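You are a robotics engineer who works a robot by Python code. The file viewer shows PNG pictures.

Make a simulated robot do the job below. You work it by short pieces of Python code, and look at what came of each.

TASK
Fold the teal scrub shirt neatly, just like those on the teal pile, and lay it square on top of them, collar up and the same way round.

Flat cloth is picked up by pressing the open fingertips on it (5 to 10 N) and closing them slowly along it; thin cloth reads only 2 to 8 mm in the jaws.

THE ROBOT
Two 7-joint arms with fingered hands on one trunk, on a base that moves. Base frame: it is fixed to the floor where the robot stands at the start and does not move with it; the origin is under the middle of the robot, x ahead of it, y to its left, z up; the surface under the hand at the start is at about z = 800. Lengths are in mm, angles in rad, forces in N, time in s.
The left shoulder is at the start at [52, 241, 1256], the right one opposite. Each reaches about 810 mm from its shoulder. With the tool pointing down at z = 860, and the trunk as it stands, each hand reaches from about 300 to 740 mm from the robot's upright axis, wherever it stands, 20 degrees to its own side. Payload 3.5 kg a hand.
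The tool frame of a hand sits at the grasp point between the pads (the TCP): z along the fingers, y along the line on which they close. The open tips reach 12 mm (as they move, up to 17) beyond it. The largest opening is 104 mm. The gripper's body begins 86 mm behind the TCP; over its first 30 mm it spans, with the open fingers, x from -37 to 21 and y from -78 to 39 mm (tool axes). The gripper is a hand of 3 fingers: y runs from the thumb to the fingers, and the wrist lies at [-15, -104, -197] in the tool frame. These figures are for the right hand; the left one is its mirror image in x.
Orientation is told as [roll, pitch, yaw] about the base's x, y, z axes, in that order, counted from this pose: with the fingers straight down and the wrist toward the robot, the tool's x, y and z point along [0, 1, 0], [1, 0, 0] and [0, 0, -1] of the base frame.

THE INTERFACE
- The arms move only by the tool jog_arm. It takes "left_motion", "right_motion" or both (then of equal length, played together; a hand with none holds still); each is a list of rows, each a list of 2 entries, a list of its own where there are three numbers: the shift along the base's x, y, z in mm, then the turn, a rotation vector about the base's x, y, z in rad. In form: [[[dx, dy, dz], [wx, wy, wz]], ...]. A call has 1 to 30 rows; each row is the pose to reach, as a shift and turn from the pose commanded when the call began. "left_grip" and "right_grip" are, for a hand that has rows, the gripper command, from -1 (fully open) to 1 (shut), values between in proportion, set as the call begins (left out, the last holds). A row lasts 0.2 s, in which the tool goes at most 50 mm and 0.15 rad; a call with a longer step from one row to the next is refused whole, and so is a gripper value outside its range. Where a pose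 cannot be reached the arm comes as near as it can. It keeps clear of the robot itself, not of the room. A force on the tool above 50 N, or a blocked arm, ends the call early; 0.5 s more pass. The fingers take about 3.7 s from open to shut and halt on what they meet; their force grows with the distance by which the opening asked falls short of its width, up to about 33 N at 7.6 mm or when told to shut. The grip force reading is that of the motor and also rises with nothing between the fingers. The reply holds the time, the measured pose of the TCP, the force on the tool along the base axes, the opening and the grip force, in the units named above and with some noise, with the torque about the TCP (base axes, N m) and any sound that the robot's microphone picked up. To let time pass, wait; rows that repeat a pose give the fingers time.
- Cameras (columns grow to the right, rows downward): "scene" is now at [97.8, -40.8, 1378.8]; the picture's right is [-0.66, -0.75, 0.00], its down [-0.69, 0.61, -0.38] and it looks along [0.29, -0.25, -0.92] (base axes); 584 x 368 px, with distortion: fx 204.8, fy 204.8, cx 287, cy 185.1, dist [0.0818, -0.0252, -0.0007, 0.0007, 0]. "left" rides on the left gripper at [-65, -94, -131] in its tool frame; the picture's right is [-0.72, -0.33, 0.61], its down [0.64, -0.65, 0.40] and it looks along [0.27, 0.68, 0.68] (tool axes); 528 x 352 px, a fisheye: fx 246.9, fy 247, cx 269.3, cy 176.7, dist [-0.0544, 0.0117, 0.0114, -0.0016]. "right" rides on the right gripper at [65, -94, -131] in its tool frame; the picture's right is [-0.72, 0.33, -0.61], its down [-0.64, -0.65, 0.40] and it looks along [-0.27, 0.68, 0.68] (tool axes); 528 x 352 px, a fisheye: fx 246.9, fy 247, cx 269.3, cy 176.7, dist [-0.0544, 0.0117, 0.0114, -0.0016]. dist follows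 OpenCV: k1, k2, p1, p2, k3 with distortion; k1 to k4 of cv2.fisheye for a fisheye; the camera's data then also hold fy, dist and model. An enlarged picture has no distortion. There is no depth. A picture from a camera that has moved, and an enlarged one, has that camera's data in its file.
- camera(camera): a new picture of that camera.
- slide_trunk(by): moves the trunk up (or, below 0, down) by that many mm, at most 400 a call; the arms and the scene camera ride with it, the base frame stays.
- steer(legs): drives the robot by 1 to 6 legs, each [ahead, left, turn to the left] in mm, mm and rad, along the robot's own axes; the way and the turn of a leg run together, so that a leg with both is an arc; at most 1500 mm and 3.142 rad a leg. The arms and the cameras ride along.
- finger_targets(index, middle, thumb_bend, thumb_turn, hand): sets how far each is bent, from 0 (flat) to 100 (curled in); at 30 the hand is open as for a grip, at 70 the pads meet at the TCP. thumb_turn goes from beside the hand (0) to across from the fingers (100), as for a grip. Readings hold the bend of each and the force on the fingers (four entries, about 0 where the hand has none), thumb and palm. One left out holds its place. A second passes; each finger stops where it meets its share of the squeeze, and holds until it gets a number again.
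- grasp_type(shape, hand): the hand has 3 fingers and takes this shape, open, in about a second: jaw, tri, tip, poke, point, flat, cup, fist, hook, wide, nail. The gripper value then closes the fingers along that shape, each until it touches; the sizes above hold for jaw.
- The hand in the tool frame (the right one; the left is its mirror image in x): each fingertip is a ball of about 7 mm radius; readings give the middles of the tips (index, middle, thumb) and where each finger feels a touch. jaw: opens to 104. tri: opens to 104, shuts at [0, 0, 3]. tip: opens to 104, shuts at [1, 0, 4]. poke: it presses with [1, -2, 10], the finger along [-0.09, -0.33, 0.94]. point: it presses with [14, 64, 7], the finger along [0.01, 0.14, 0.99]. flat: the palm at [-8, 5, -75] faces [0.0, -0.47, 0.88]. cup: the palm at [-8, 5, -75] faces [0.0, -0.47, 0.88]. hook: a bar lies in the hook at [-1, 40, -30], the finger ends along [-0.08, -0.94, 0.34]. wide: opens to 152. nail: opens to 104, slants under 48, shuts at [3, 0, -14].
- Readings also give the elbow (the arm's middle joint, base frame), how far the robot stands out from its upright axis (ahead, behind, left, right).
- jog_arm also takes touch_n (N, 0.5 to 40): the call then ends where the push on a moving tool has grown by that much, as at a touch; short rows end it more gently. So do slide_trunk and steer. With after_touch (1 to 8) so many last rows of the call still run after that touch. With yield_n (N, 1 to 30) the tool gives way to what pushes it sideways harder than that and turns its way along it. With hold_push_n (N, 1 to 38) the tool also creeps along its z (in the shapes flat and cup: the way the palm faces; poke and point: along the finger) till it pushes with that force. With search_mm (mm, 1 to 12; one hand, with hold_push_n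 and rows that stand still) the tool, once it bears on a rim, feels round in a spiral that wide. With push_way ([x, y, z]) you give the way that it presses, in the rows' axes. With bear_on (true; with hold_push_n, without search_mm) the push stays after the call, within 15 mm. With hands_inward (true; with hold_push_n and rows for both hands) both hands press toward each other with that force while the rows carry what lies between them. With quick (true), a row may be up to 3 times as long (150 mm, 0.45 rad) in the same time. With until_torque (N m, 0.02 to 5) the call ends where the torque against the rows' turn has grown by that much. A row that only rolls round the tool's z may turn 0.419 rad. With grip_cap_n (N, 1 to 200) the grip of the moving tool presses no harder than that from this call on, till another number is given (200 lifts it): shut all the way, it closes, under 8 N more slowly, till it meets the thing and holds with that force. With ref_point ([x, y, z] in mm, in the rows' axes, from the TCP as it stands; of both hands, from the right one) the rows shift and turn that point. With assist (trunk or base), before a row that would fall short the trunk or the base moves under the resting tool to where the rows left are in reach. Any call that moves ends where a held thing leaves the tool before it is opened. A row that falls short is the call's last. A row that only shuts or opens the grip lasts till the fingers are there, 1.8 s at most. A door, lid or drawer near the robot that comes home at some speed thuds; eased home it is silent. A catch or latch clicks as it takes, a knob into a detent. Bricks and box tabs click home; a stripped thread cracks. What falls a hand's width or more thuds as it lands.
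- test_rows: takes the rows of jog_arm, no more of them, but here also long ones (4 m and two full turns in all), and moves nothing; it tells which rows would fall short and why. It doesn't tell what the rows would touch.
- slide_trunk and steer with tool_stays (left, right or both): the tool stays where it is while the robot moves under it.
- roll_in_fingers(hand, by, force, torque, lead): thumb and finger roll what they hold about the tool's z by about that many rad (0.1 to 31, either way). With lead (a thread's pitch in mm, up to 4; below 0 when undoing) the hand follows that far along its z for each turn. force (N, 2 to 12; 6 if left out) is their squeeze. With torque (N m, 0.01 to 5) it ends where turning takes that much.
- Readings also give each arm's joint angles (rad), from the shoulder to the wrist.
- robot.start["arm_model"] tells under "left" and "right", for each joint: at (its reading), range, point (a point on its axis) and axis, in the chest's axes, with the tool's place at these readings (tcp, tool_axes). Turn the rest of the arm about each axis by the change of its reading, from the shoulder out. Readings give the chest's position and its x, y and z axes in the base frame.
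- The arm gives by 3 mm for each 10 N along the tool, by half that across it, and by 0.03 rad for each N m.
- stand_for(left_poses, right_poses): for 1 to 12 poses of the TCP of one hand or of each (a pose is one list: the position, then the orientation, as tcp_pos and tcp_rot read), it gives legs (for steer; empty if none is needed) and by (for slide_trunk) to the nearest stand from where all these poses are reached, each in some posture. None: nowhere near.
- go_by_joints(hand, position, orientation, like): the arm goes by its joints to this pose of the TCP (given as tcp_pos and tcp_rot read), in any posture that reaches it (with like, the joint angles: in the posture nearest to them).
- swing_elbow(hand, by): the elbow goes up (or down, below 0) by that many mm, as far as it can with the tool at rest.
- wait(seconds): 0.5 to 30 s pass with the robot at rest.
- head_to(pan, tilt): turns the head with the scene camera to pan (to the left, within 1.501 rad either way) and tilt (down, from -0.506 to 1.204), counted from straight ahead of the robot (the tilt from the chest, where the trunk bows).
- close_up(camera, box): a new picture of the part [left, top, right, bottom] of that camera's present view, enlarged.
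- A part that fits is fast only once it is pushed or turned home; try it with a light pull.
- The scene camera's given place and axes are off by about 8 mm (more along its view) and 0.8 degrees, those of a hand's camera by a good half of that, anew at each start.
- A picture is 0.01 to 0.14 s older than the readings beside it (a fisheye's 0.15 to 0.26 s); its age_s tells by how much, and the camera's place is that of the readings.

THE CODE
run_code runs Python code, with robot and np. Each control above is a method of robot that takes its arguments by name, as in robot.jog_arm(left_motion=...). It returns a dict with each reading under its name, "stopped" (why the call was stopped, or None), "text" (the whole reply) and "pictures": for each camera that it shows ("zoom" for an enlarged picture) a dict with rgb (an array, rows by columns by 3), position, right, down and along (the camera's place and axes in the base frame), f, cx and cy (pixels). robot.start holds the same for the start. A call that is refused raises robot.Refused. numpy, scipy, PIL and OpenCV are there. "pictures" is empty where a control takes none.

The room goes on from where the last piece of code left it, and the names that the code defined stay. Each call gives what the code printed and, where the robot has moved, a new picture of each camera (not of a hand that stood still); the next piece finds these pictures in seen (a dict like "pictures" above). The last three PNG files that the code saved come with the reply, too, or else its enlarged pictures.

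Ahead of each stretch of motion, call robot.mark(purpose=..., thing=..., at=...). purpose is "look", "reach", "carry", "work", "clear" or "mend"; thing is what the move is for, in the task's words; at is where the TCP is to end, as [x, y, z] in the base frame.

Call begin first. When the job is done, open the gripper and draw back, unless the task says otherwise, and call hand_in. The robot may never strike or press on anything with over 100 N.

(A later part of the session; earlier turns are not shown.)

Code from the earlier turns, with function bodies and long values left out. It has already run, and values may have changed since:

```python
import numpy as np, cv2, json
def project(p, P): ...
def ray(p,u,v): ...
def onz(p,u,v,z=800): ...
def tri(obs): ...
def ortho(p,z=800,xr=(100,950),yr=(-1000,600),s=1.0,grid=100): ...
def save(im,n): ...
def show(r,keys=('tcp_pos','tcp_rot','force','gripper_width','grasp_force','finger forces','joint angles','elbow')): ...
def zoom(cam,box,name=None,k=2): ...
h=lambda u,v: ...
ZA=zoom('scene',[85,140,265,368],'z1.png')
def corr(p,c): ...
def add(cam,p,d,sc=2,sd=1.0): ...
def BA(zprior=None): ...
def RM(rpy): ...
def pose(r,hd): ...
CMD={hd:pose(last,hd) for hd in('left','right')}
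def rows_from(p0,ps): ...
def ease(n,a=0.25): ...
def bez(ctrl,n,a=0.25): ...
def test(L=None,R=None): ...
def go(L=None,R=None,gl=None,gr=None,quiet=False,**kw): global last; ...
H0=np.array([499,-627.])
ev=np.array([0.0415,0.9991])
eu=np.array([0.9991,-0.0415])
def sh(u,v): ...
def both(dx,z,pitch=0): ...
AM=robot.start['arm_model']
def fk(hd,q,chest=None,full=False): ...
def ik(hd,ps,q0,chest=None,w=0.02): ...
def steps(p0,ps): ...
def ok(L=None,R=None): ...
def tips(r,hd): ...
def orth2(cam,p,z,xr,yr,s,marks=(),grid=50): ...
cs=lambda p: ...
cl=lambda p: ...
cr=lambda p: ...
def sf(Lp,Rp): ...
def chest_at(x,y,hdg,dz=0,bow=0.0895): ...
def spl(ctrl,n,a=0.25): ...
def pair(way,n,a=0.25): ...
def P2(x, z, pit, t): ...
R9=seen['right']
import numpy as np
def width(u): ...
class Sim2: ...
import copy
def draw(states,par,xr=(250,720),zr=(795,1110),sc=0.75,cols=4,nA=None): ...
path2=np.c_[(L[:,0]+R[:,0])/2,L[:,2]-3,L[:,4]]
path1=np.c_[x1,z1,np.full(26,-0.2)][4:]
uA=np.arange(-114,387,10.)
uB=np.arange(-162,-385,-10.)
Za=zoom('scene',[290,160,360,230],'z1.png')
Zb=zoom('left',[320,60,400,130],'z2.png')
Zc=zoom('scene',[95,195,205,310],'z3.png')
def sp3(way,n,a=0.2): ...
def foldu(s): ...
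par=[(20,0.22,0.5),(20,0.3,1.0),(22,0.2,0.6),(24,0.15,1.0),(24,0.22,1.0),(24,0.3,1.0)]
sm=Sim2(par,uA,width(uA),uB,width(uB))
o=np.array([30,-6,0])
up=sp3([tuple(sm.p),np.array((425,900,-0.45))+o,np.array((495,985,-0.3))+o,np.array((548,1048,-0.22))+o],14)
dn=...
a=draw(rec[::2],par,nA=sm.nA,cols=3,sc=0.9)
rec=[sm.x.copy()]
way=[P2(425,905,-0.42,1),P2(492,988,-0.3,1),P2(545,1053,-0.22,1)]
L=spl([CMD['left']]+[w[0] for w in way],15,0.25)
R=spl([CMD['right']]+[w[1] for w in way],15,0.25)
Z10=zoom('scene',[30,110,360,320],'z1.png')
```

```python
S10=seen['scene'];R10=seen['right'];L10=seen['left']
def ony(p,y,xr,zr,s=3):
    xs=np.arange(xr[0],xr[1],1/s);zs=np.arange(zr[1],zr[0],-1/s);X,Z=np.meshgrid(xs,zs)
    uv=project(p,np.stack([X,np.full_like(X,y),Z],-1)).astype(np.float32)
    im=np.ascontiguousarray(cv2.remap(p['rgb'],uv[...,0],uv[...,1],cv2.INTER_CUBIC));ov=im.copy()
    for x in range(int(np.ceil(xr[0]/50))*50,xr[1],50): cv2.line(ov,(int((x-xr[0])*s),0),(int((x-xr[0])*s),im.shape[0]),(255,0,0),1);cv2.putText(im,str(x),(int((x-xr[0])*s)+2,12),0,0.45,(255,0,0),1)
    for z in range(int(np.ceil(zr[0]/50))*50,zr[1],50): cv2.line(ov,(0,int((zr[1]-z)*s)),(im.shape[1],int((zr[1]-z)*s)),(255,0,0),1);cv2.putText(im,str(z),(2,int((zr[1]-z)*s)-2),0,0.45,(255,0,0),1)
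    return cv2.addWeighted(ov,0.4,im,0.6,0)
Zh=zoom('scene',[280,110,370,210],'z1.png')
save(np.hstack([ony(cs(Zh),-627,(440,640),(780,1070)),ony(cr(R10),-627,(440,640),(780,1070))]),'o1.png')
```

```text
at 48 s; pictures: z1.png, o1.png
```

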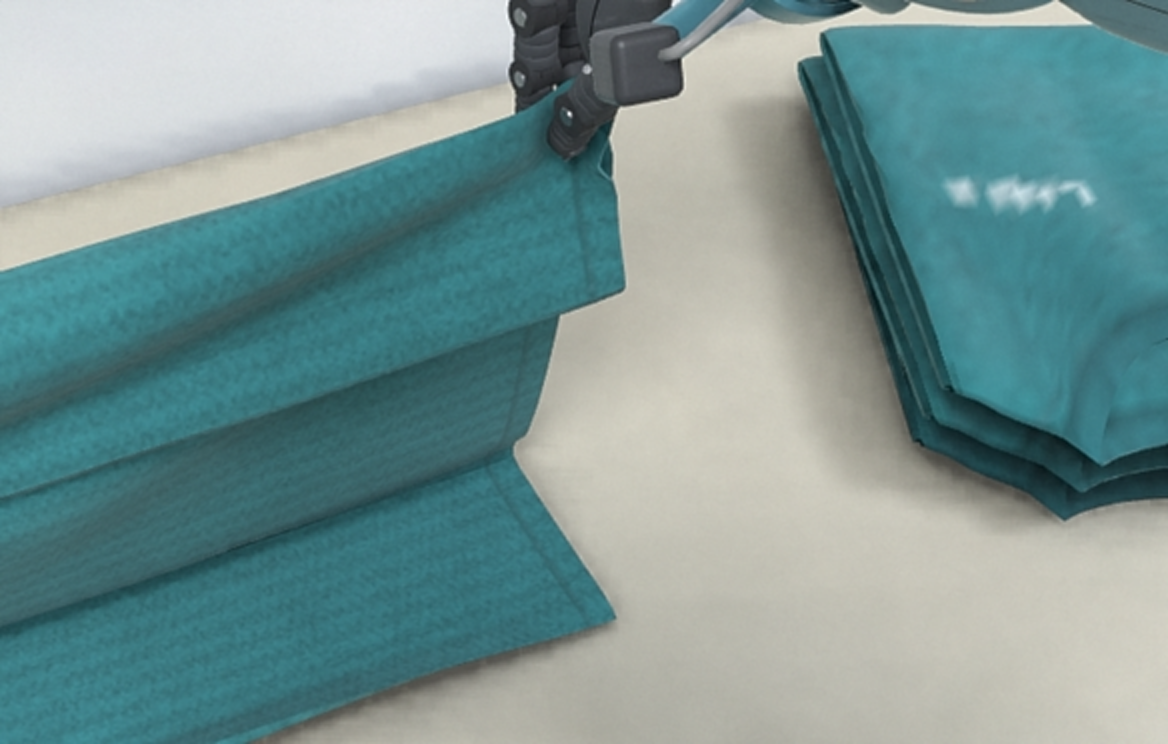

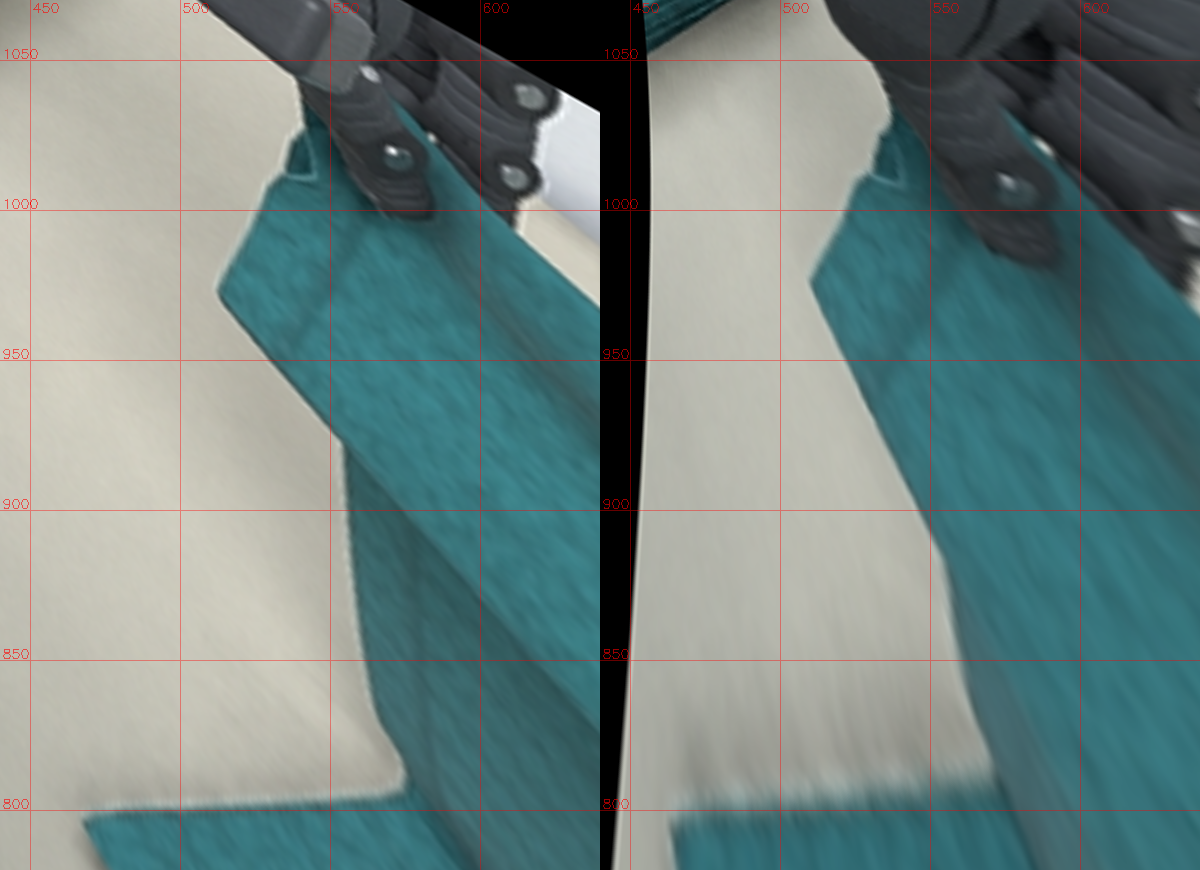

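```python
robot.mark(purpose='mend',thing='teal scrub shirt, hang out the kink of the old far fold',at=[556,16,1150])
a,b=P2(553,1150,-0.2,1)
L=bez([CMD['left'],a],7,0.35);R=bez([CMD['right'],b],7,0.35)
if ok(L,R): r=go(L,R)
Z11=zoom('scene',[20,60,370,310],'z1.png');Zh=zoom('scene',[280,70,380,210])
R11=robot.camera(camera='right')['pictures']['right']
save(np.hstack([ony(cs(Zh),-625,(440,640),(780,1100)),ony(cr(R11),-625,(440,640),(780,1100))]),'o2.png')
save(orth2('scene',Z11,803,(250,700),(-720,150),1.5,[],50),'o1.png')
```

```text
TEST ['every row is in reach']
t 49.8 stopped None robot [1.1, -280.6, 0.001] trunk [-353.0, 401.0] chest [32.0, -281.7, 1258.7]
  left tcp_pos=[555.9, 16.8, 1146.2] | tcp_rot=[0.0, -0.196, -0.009] | force=[0.1, -1.1, -0.9] | gripper_width=0.0 | grasp_force=33.5 | finger forces=[0.0, 0.0, 0.0, 0.0, 0.0, 0.1] | joint angles=[1.258, 1.011, -0.841, 1.939, 0.911, -1.391, 0.749] | elbow=[224.0, 203.0, 1205.0]
  right tcp_pos=[549.4, -601.5, 1146.9] | tcp_rot=[-0.003, -0.201, -0.012] | force=[0.3, 1.9, -0.2] | gripper_width=0.0 | grasp_force=32.9 | finger forces=[0.0, 0.1, 0.0, 0.0, 0.1, 0.0] | joint angles=[1.281, 1.086, -0.88, 1.953, 0.941, -1.344, 0.757] | elbow=[207.0, -779.0, 1215.0]
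  > left joints allow a turn about the tool's z of: [2.443, -2.618]
  > right joints allow a turn about the tool's z of: [2.618, -3.142]
at 51 s; pictures: scene, right, left, z1.png, o2.png, o1.png
```

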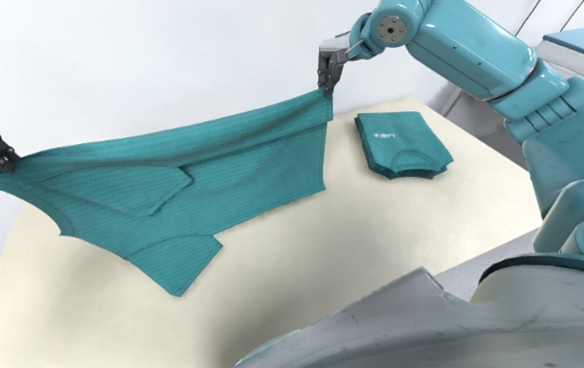

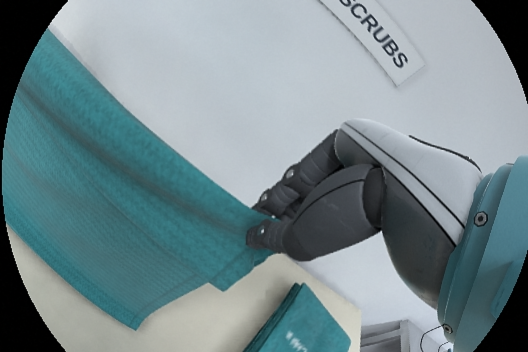

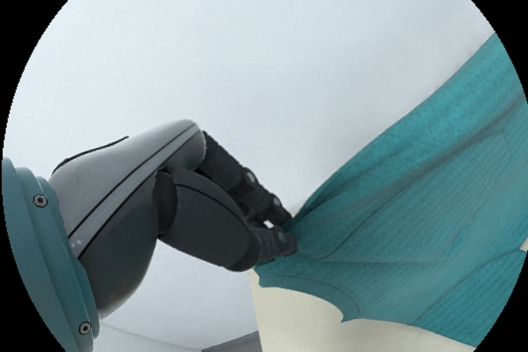

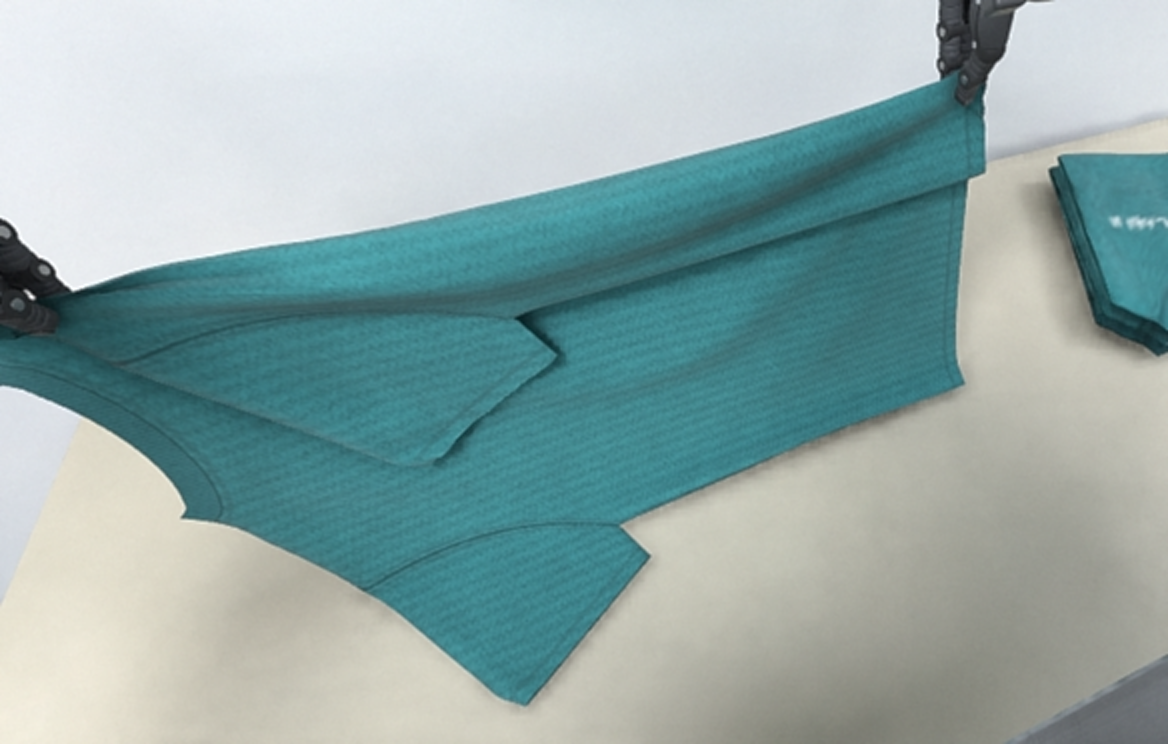

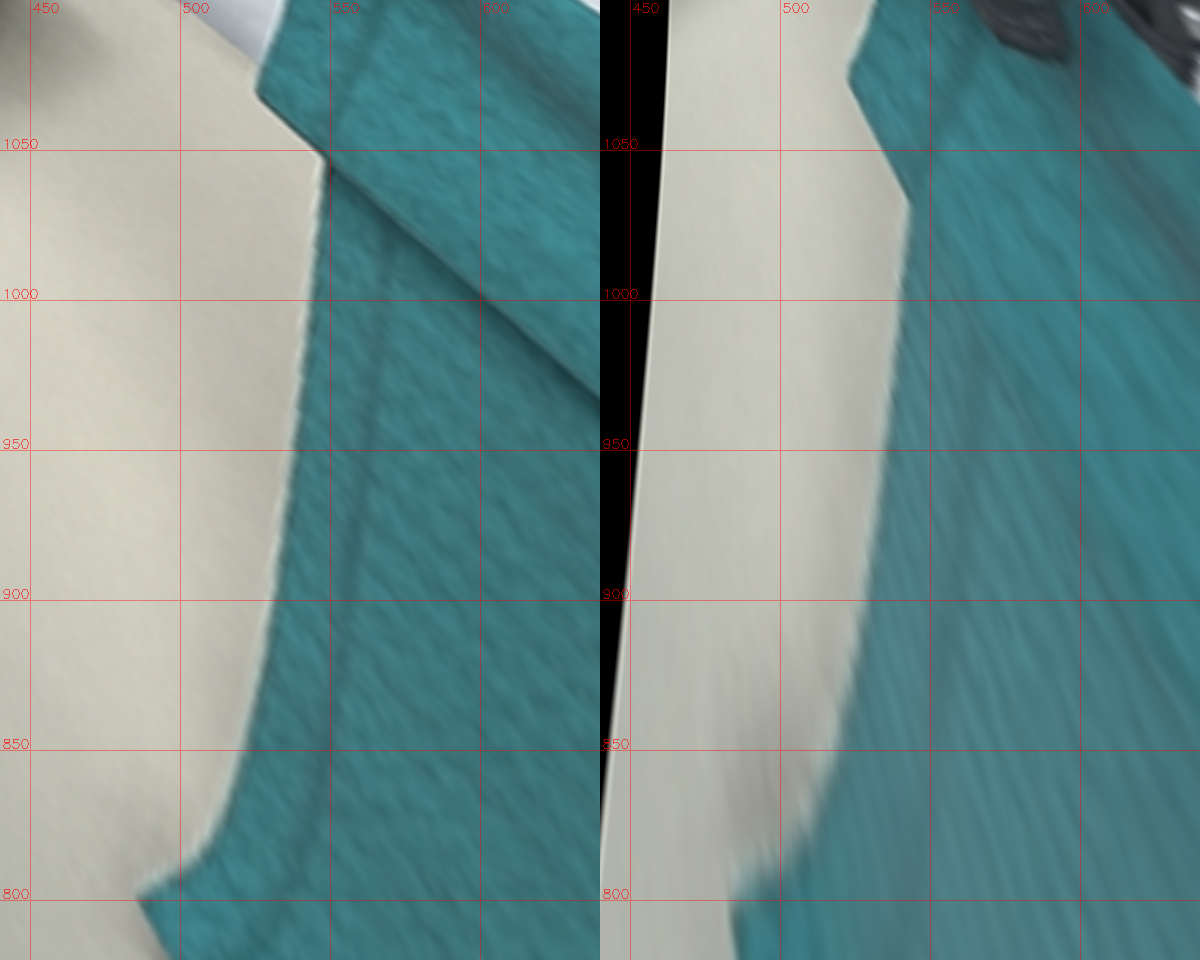

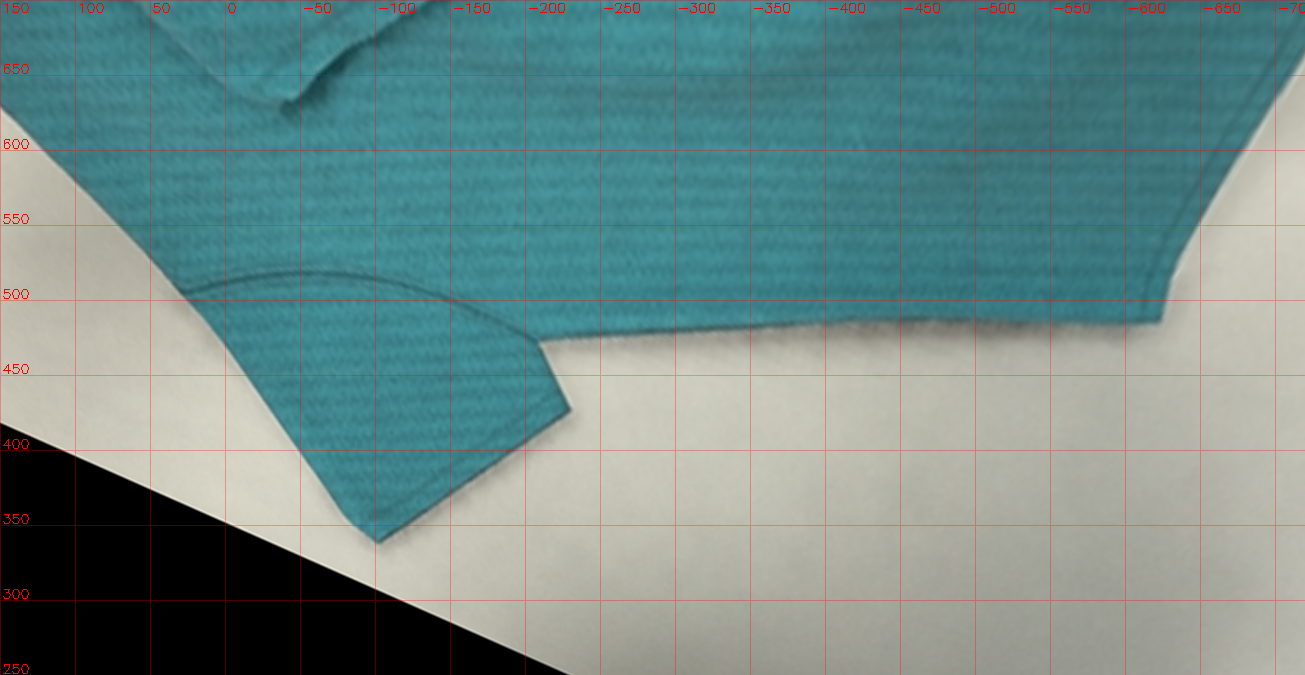

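```python
S11=seen['scene'];L11=seen['left']
Zl=zoom('left',[290,130,500,340],'z1.png')
Zs=zoom('scene',[0,140,200,260],'z2.png')
save(cv2.resize(L11['rgb'][:,230:],None,fx=3,fy=3,interpolation=cv2.INTER_CUBIC),'z3.png')
```

```text
at 51 s; pictures: z1.png, z2.png, z3.png
```

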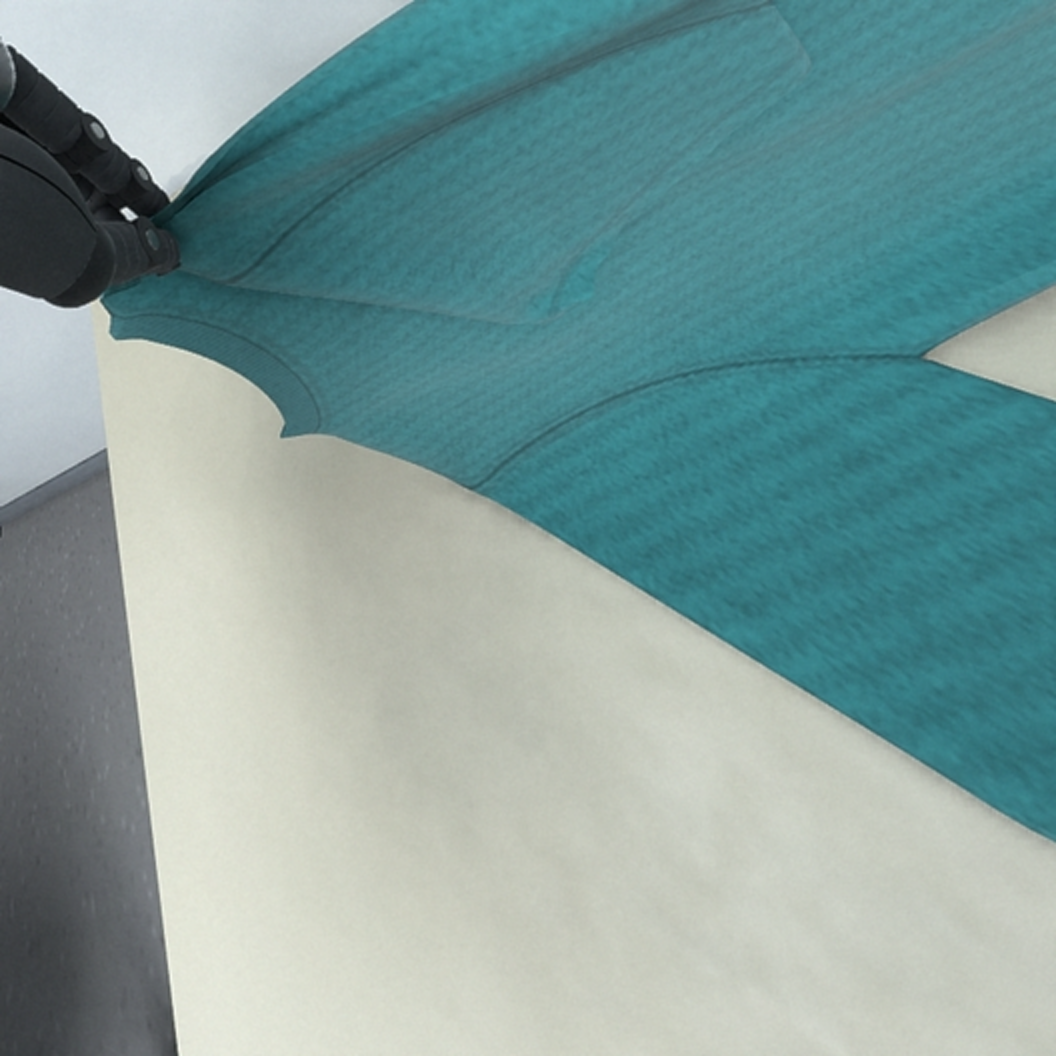

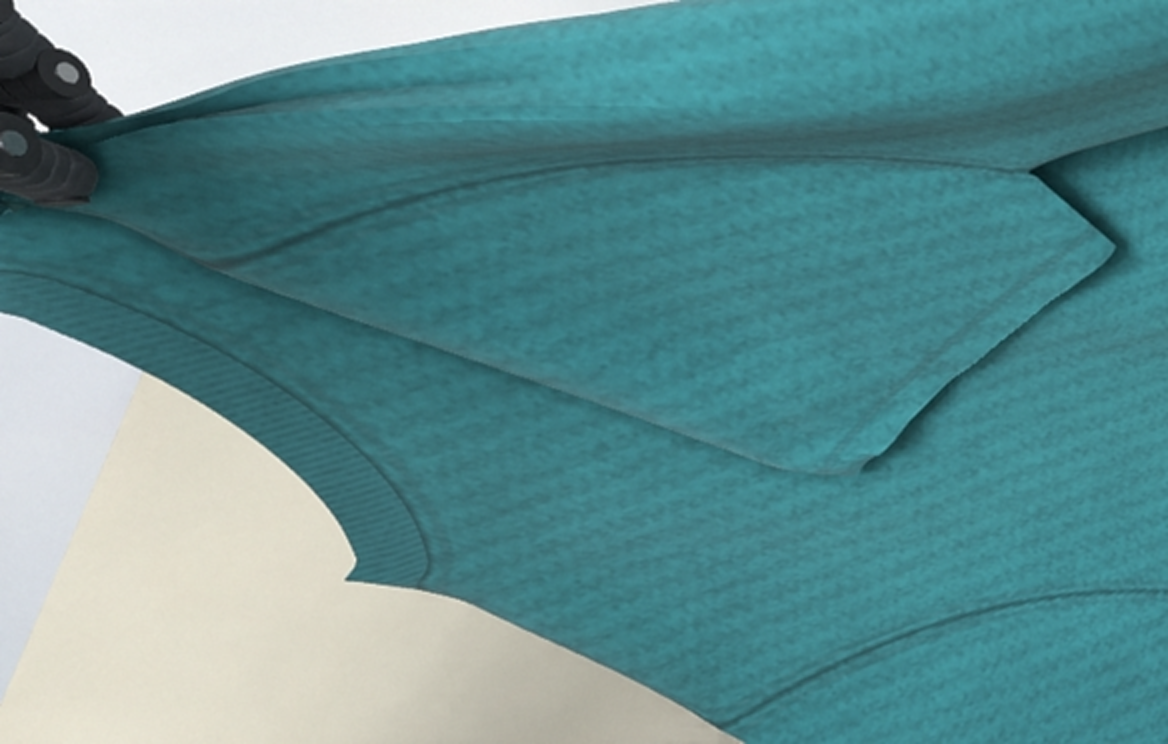

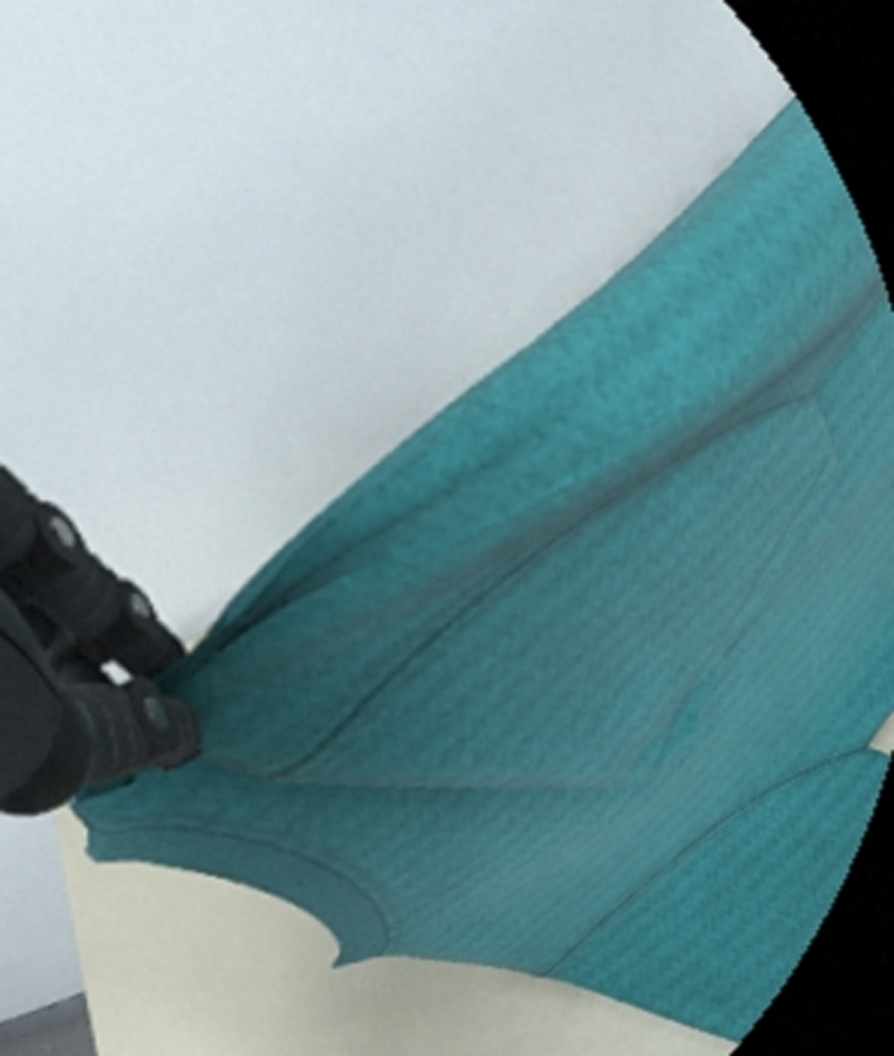

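```python
for n,a,b in(('far collar tip u=78',(346,579),(283,436)),('far shoulder u=212',(722,726),(472,488)),('near shoulder u=-212',(212,266),(230,283)),('near armpit u=-250',(1031,172),(772,4)),('near sleeve low u=-295',(1115,246),(808,66)),('near sleeve tip u=-384',(868,470),(553,320))):
    X,res=tri([(cs(Zs),*h(*a)),(cl(Zl),*h(*b))]);print(n,X.round(1),np.round(res,1))
```

```text
far collar tip u=78 [527.8  74.3 955.3] [0.2 0.2]
far shoulder u=212 [491.5  17.2 823.2] [0.5 0.5]
near shoulder u=-212 [ 541.5   11.7 1096.3] [0.2 0.2]
near armpit u=-250 [ 547.4 -208.  1035.6] [0.8 0.8]
near sleeve low u=-295 [ 543.1 -221.7  986.6] [1.9 1.9]
near sleeve tip u=-384 [528.3 -88.2 914.8] [3.4 3.4]
at 51 s; pictures: none, as the robot has not moved
```

```python
def P3(x,z,pit,yaw=0.026,yc=-292.5):
    half=np.array([-np.sin(yaw),np.cos(yaw)])*308.9;c=np.array([x-8,yc])
    return np.r_[c+half,z,0,pit,yaw],np.r_[c-half,z,0,pit,yaw]
way=[P3(578,1118,-0.2,0.015),P3(589,1096,-0.2),P3(579,1079,-0.2),P3(543,1049,-0.22),P3(493,1000,-0.28),P3(443,951,-0.36),P3(393,902,-0.44),P3(351,858,-0.51),P3(325,827,-0.55)]
L=spl([CMD['left']]+[w[0] for w in way],28,0.15);R=spl([CMD['right']]+[w[1] for w in way],28,0.15)
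print(steps(CMD['left'],L));print(R[:,[0,2]].round().T)
robot.mark(purpose='mend',thing='teal scrub shirt, lay the front down over both folded sides at the full width',at=[309,16,827])
if ok(L,R):
    r=go(L,R)
    Z12=zoom('scene',[70,150,380,350],'z1.png')
    save(orth2('scene',Z12,814,(230,680),(-720,150),1.5,[],50),'o1.png')
```

```text
(17.7, 0.02)
[[ 553.  558.  566.  577.  588.  584.  570.  556.  542.  529.  516.  504.
   491.  479.  466.  453.  441.  428.  415.  403.  390.  378.  366.  354.
   342.  334.  328.  325.]
 [1146. 1139. 1128. 1115. 1100. 1084. 1071. 1060. 1048. 1036. 1024. 1011.
   998.  986.  973.  961.  949.  936.  924.  912.  899.  887.  874.  861.
   848.  838.  831.  827.]]
TEST ['every row is in reach']
t 56.7 stopped None robot [1.1, -280.6, 0.001] trunk [-353.0, 401.0] chest [32.1, -281.6, 1258.2]
  left tcp_pos=[308.4, 17.4, 823.0] | tcp_rot=[0.005, -0.546, 0.023] | force=[1.1, -1.6, 0.1] | gripper_width=0.0 | grasp_force=32.8 | finger forces=[0.1, 0.0, 0.0, 0.0, 0.1, 0.0] | joint angles=[0.042, 1.197, -1.285, 2.128, -1.107, -1.171, 2.094] | elbow=[54.0, 230.0, 1120.0]
  right tcp_pos=[324.7, -601.4, 824.3] | tcp_rot=[-0.005, -0.546, 0.03] | force=[0.6, 1.9, 1.3] | gripper_width=0.0 | grasp_force=32.5 | finger forces=[0.0, 0.0, 0.0, 0.0, 0.1, 0.0] | joint angles=[0.08, 1.264, -1.269, 2.084, -1.124, -1.058, 2.178] | elbow=[59.0, -801.0, 1139.0]
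  > left joints allow a turn about the tool's z of: [1.396, -2.618]
  > right joints allow a turn about the tool's z of: [2.618, -1.222]
at 57 s; pictures: scene, right, left, z1.png, o1.png
```

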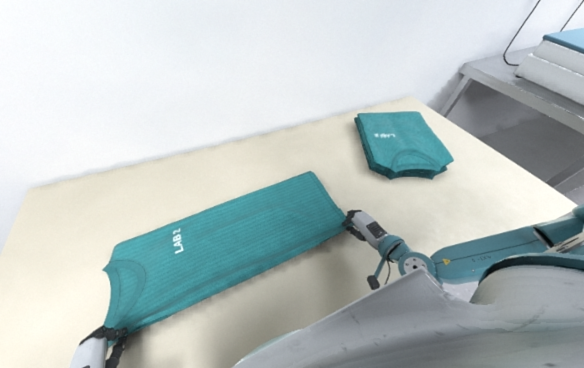

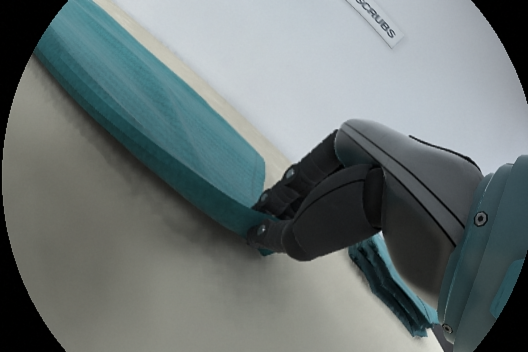

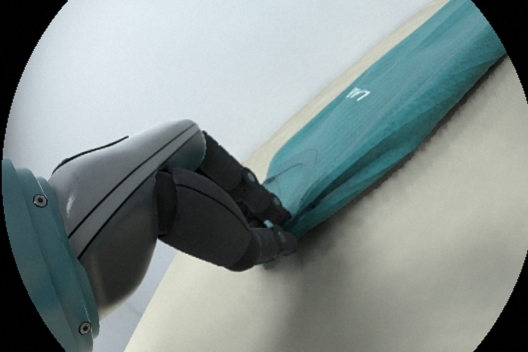

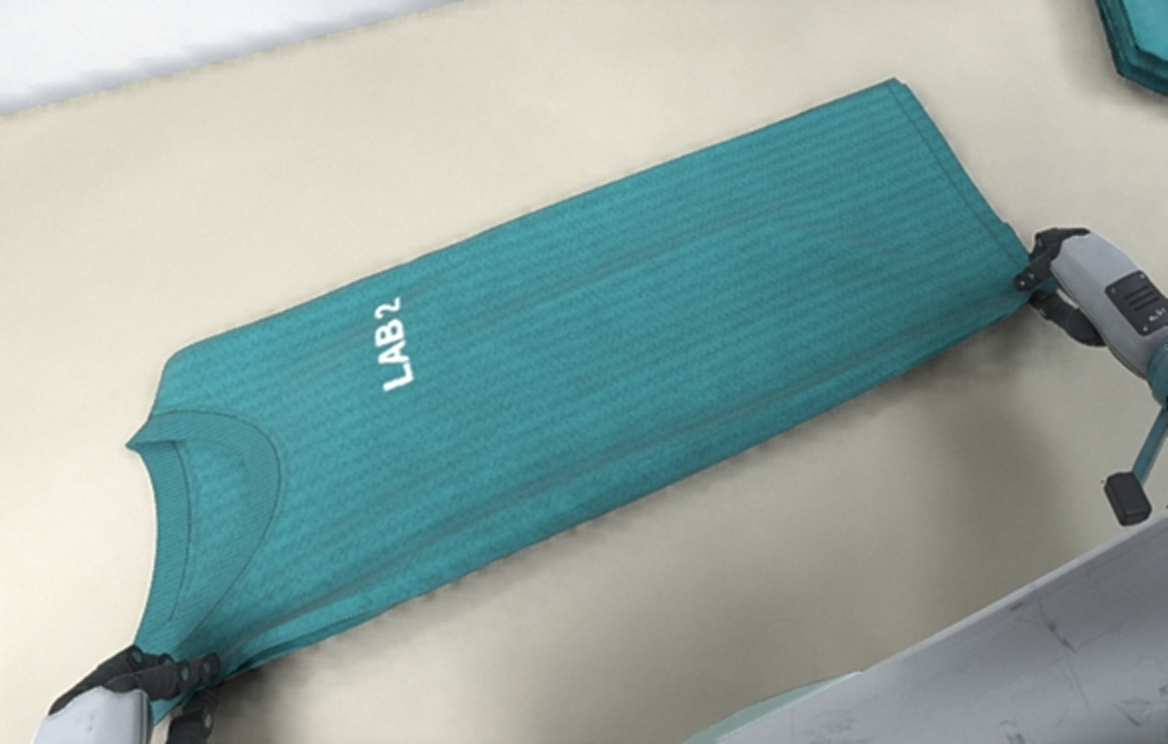

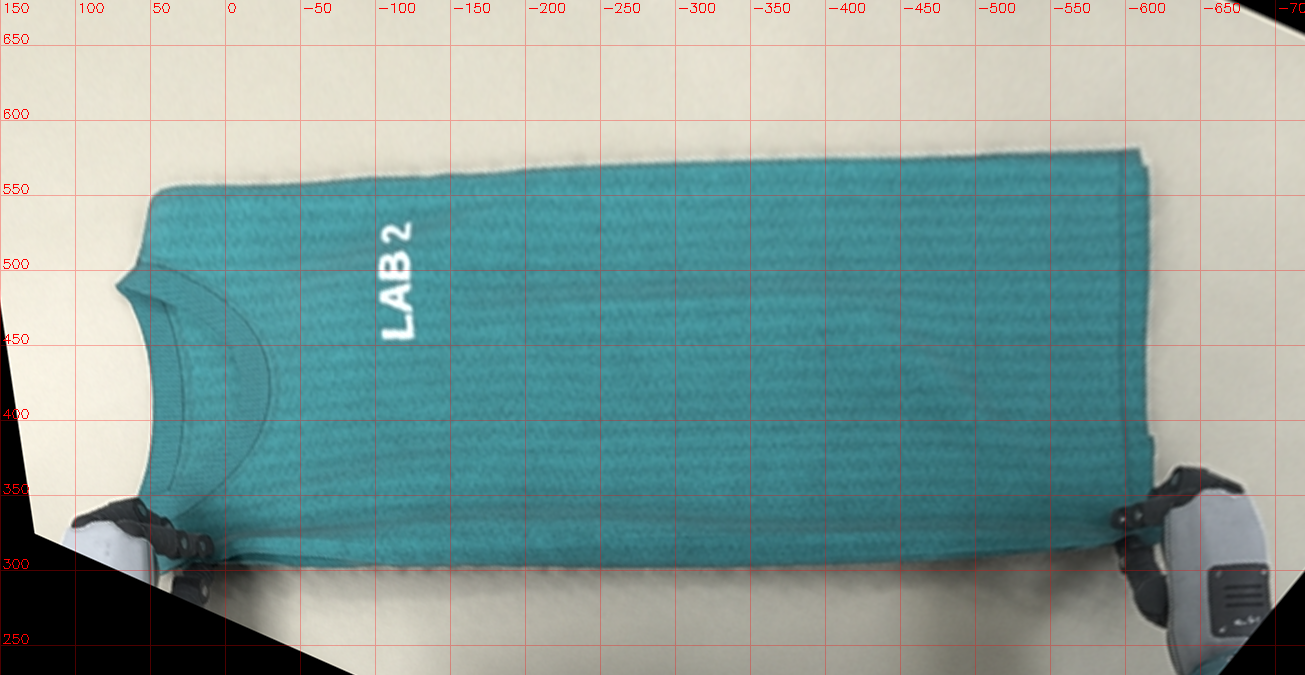

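```python
Zp=zoom('right',[335,225,455,345],'z1.png')
Zq=zoom('scene',[362,140,422,185],'z2.png')
Zw=zoom('scene',[405,140,465,185],'z3.png')
```

```text
at 57 s; pictures: z1.png, z2.png, z3.png
```

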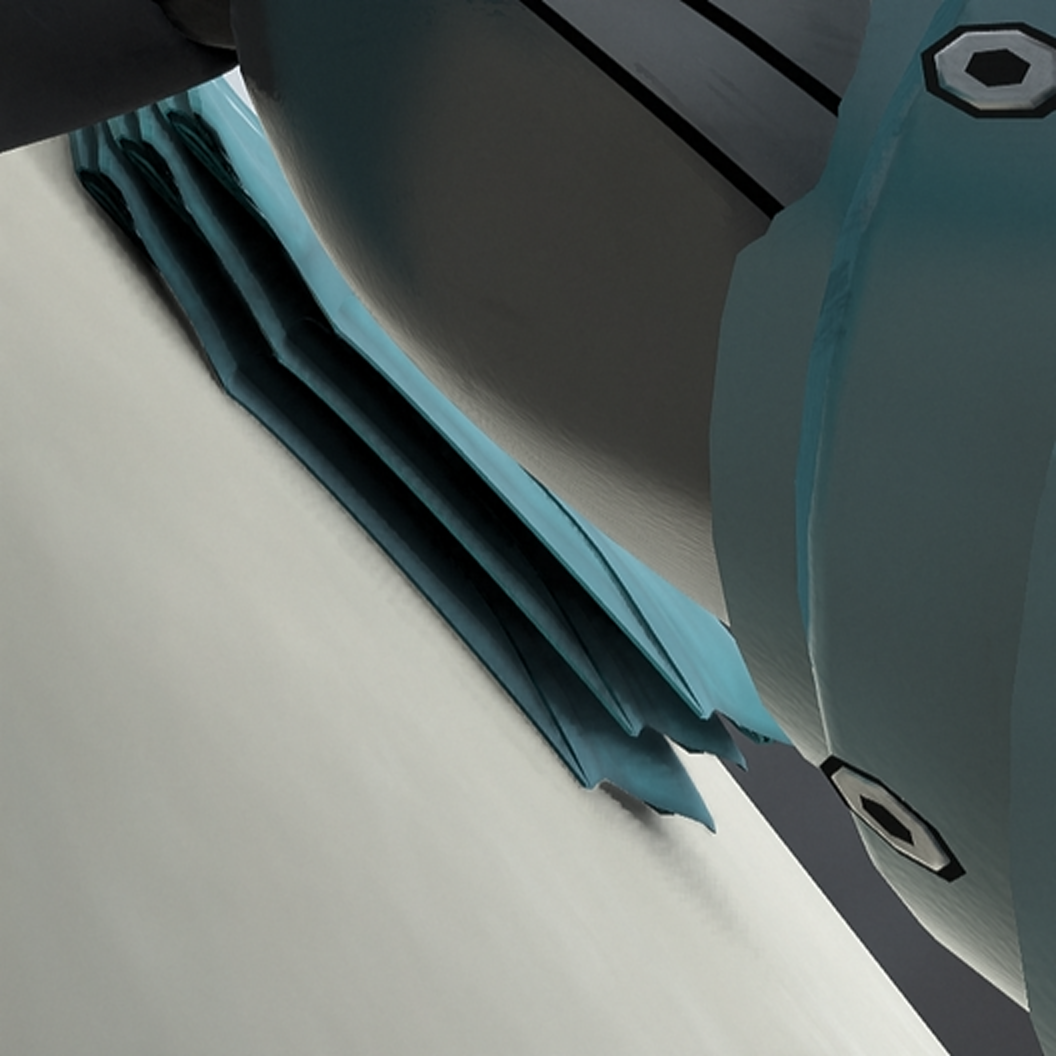

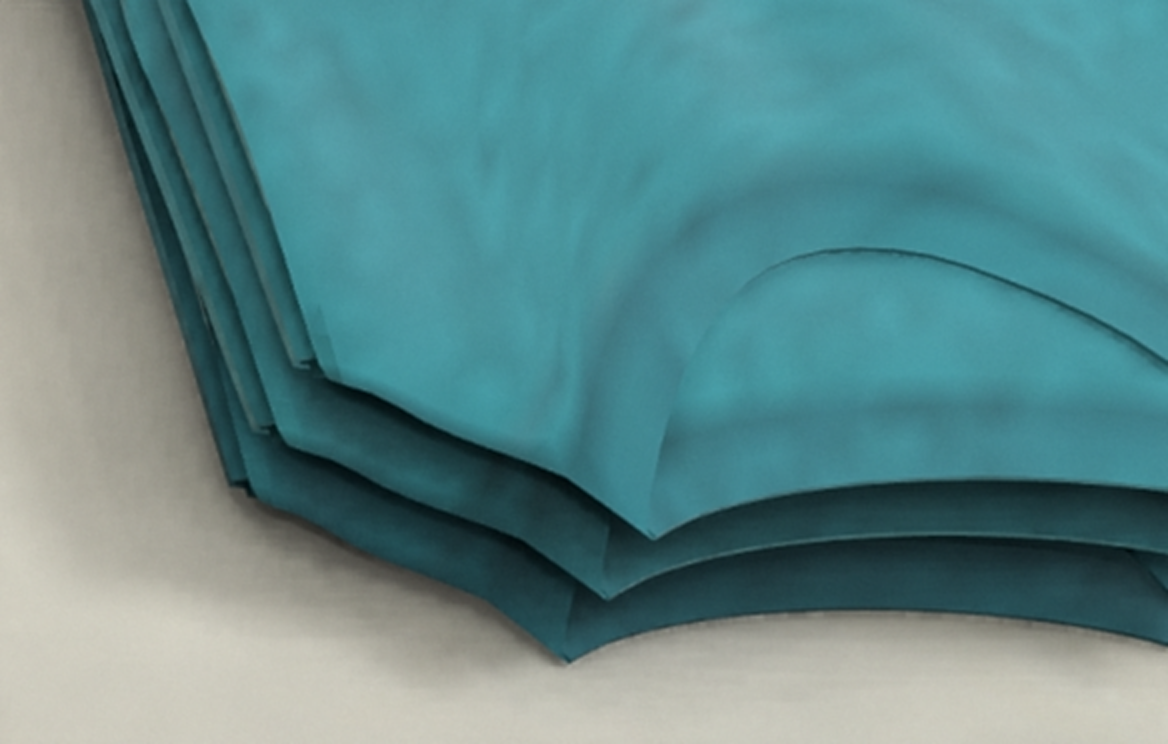

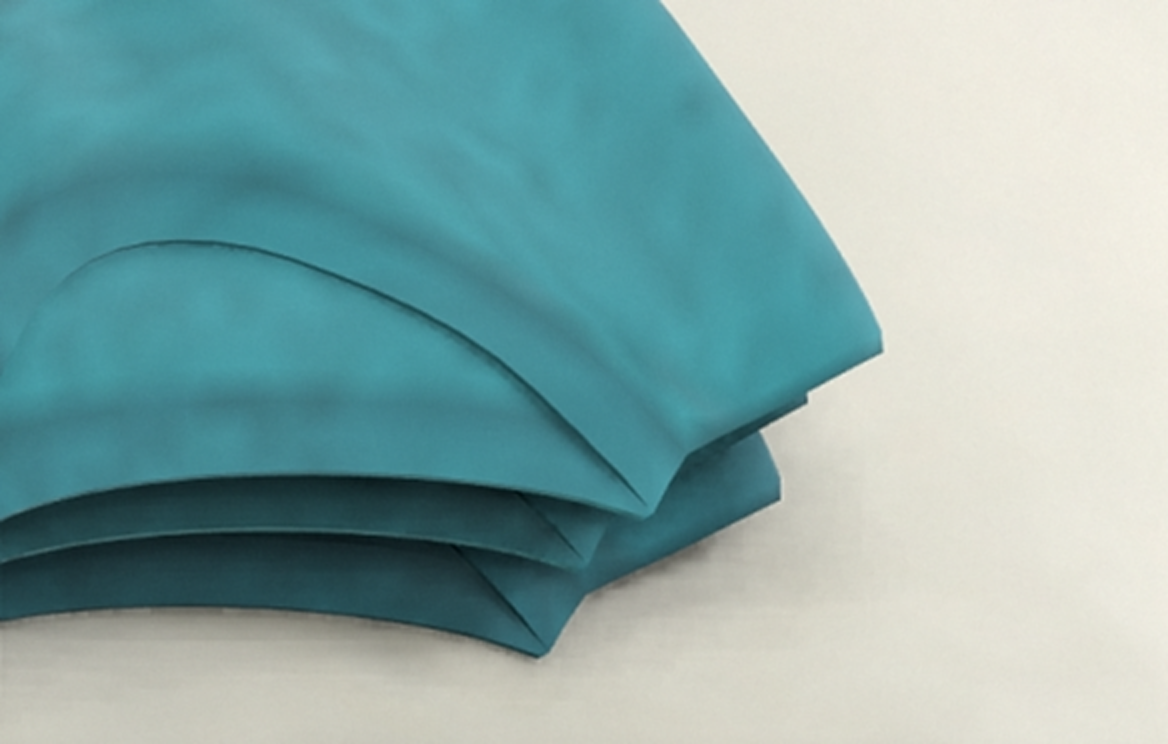

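```python
for x in (700,740,780,820,860,900,950):
    t=robot.stand_for(left_poses=[[x,-40,875,0,0,0]])['text'];print(x,t.replace('\n',' '))
def margin(hd,q):
    rg=np.array(AM[hd]['range']);return np.minimum(q-rg[:,0],rg[:,1]-q)
ya=-np.pi/2+0.033
qL0=np.array([1.0,0.5,-1.0,1.3,0.9,-0.9,0.0]);qR0=np.array([0.5,0.2,-1.0,1.8,-0.5,-1.4,1.6])
for y0,hg in((-130,-0.52),(-50,-0.52),(0,-0.52),(-50,-0.7),(30,-0.7),(50,-0.52),(0,-0.35),(80,-0.35)):
    out=[]
    for z in(815,1050,1220):
        ch=chest_at(0,y0,hg)
        ql,el,_=ik('left',np.r_[546,-283,z,0,0,ya],qL0,ch);qr,er,_=ik('right',np.r_[325,-291,z,0,0,ya],qR0,ch)
        out.append(f"z{z}: L {el:.0f} m{margin('left',ql).min():.2f}@{margin('left',ql).argmin()+1} R {er:.0f} m{margin('right',qr).min():.2f}@{margin('right',qr).argmin()+1}")
    print(y0,hg,' | '.join(out))
```

```text
700 legs: [] by: -300.0
740 legs: [[0.0, 0.0, -0.524]] by: -100.0
780 legs: [[0.0, 75.0, 0.0], [0.0, 0.0, -1.047]] by: -100.0
820 legs: [[0.0, 150.0, 0.0], [0.0, 0.0, -1.047]] by: -100.0
860 legs: [[0.0, 150.0, 0.0], [0.0, 0.0, -1.047]] by: -100.0
900 legs: [[0.0, 225.0, 0.0], [0.0, 0.0, -1.047]] by: -100.0
950 legs: [[525.0, 750.0, 0.0], [0.0, 0.0, -1.571]] by: -100.0
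-130 -0.52 z815: L 0 m0.86@2 R 0 m0.04@6 | z1050: L 0 m0.78@6 R 74 m0.00@2 | z1220: L 0 m0.55@6 R 149 m0.00@2
-50 -0.52 z815: L 0 m0.58@2 R 0 m0.11@6 | z1050: L 0 m0.79@2 R 54 m0.00@2 | z1220: L 0 m0.57@6 R 126 m0.00@2
0 -0.52 z815: L 4 m0.16@4 R 0 m0.16@6 | z1050: L 0 m0.61@2 R 42 m0.00@2 | z1220: L 0 m0.51@2 R 112 m0.00@2
-50 -0.7 z815: L 0 m0.90@2 R 0 m0.13@6 | z1050: L 0 m0.80@6 R 58 m0.00@2 | z1220: L 0 m0.56@6 R 130 m0.00@2
30 -0.7 z815: L 0 m0.59@2 R 0 m0.20@6 | z1050: L 0 m0.81@6 R 37 m0.00@2 | z1220: L 0 m0.58@6 R 109 m0.00@2
50 -0.52 z815: L 28 m0.16@4 R 0 m0.20@6 | z1050: L 0 m0.37@2 R 27 m0.00@6 | z1220: L 6 m0.16@4 R 96 m0.00@2
0 -0.35 z815: L 33 m0.14@2 R 0 m0.16@6 | z1050: L 0 m0.22@2 R 37 m0.00@6 | z1220: L 10 m0.12@2 R 105 m0.00@2
80 -0.35 z815: L 74 m0.04@2 R 0 m0.23@6 | z1050: L 34 m0.01@2 R 11 m0.00@6 | z1220: L 45 m0.03@2 R 72 m0.00@2
at 57 s; pictures: scene
```

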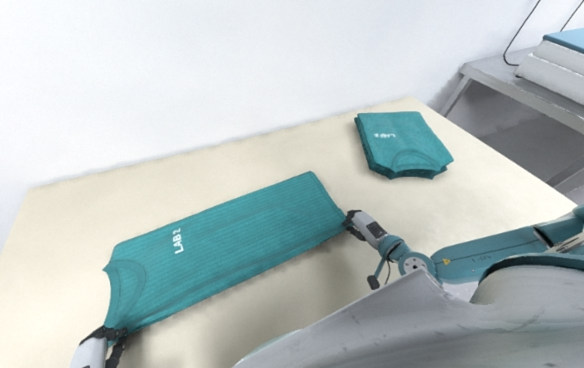

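```python
robot.mark(purpose='clear',thing='teal scrub shirt, let go of the near fold',at=[280,17,900])
def off(hd,dx,dz,dp=0,dy=0):
    p=CMD[hd].copy();p[0]+=dx;p[1]+=dy;p[2]+=dz;p[4]+=dp;return p
seq=[(0,1),(0,2),(0,3),(-1,4),(-4,5),(-10,6),(-20,7),(-32,10),(-43,16),(-51,28),(-53,46),(-48,66)]
L=[off('left',*s) for s in seq];R=[off('right',*s) for s in seq]
if ok(L,R):
    r=go(L,R,gl=0.5,gr=0.5)
    Z13=zoom('scene',[70,150,380,350],'z1.png')
    save(orth2('scene',Z13,812,(230,680),(-720,150),1.5,[],50),'o1.png')
```

```text
TEST ['every row is in reach']
t 59.5 stopped None robot [1.1, -280.6, 0.001] trunk [-353.0, 401.0] chest [32.0, -281.7, 1258.1]
  left tcp_pos=[260.2, 16.7, 889.3] | tcp_rot=[0.005, -0.546, 0.023] | force=[0.9, -0.3, -0.7] | gripper_width=27.7 | grasp_force=0.1 | finger forces=[0.0, 0.0, 0.1, 0.0, 0.1, 0.0] | joint angles=[-0.087, 1.377, -1.314, 2.41, -1.182, -1.326, 2.053] | elbow=[45.0, 249.0, 1171.0]
  right tcp_pos=[276.5, -601.9, 890.3] | tcp_rot=[-0.005, -0.546, 0.03] | force=[0.5, 0.7, 0.2] | gripper_width=27.1 | grasp_force=0.0 | finger forces=[0.1, 0.1, 0.0, 0.0, 0.1, 0.0] | joint angles=[-0.04, 1.475, -1.297, 2.37, -1.176, -1.213, 2.162] | elbow=[52.0, -820.0, 1199.0]
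  > left joints allow a turn about the tool's z of: [3.84, -1.571]
  > right joints allow a turn about the tool's z of: [1.396, -2.793]
at 60 s; pictures: scene, right, left, z1.png, o1.png
```

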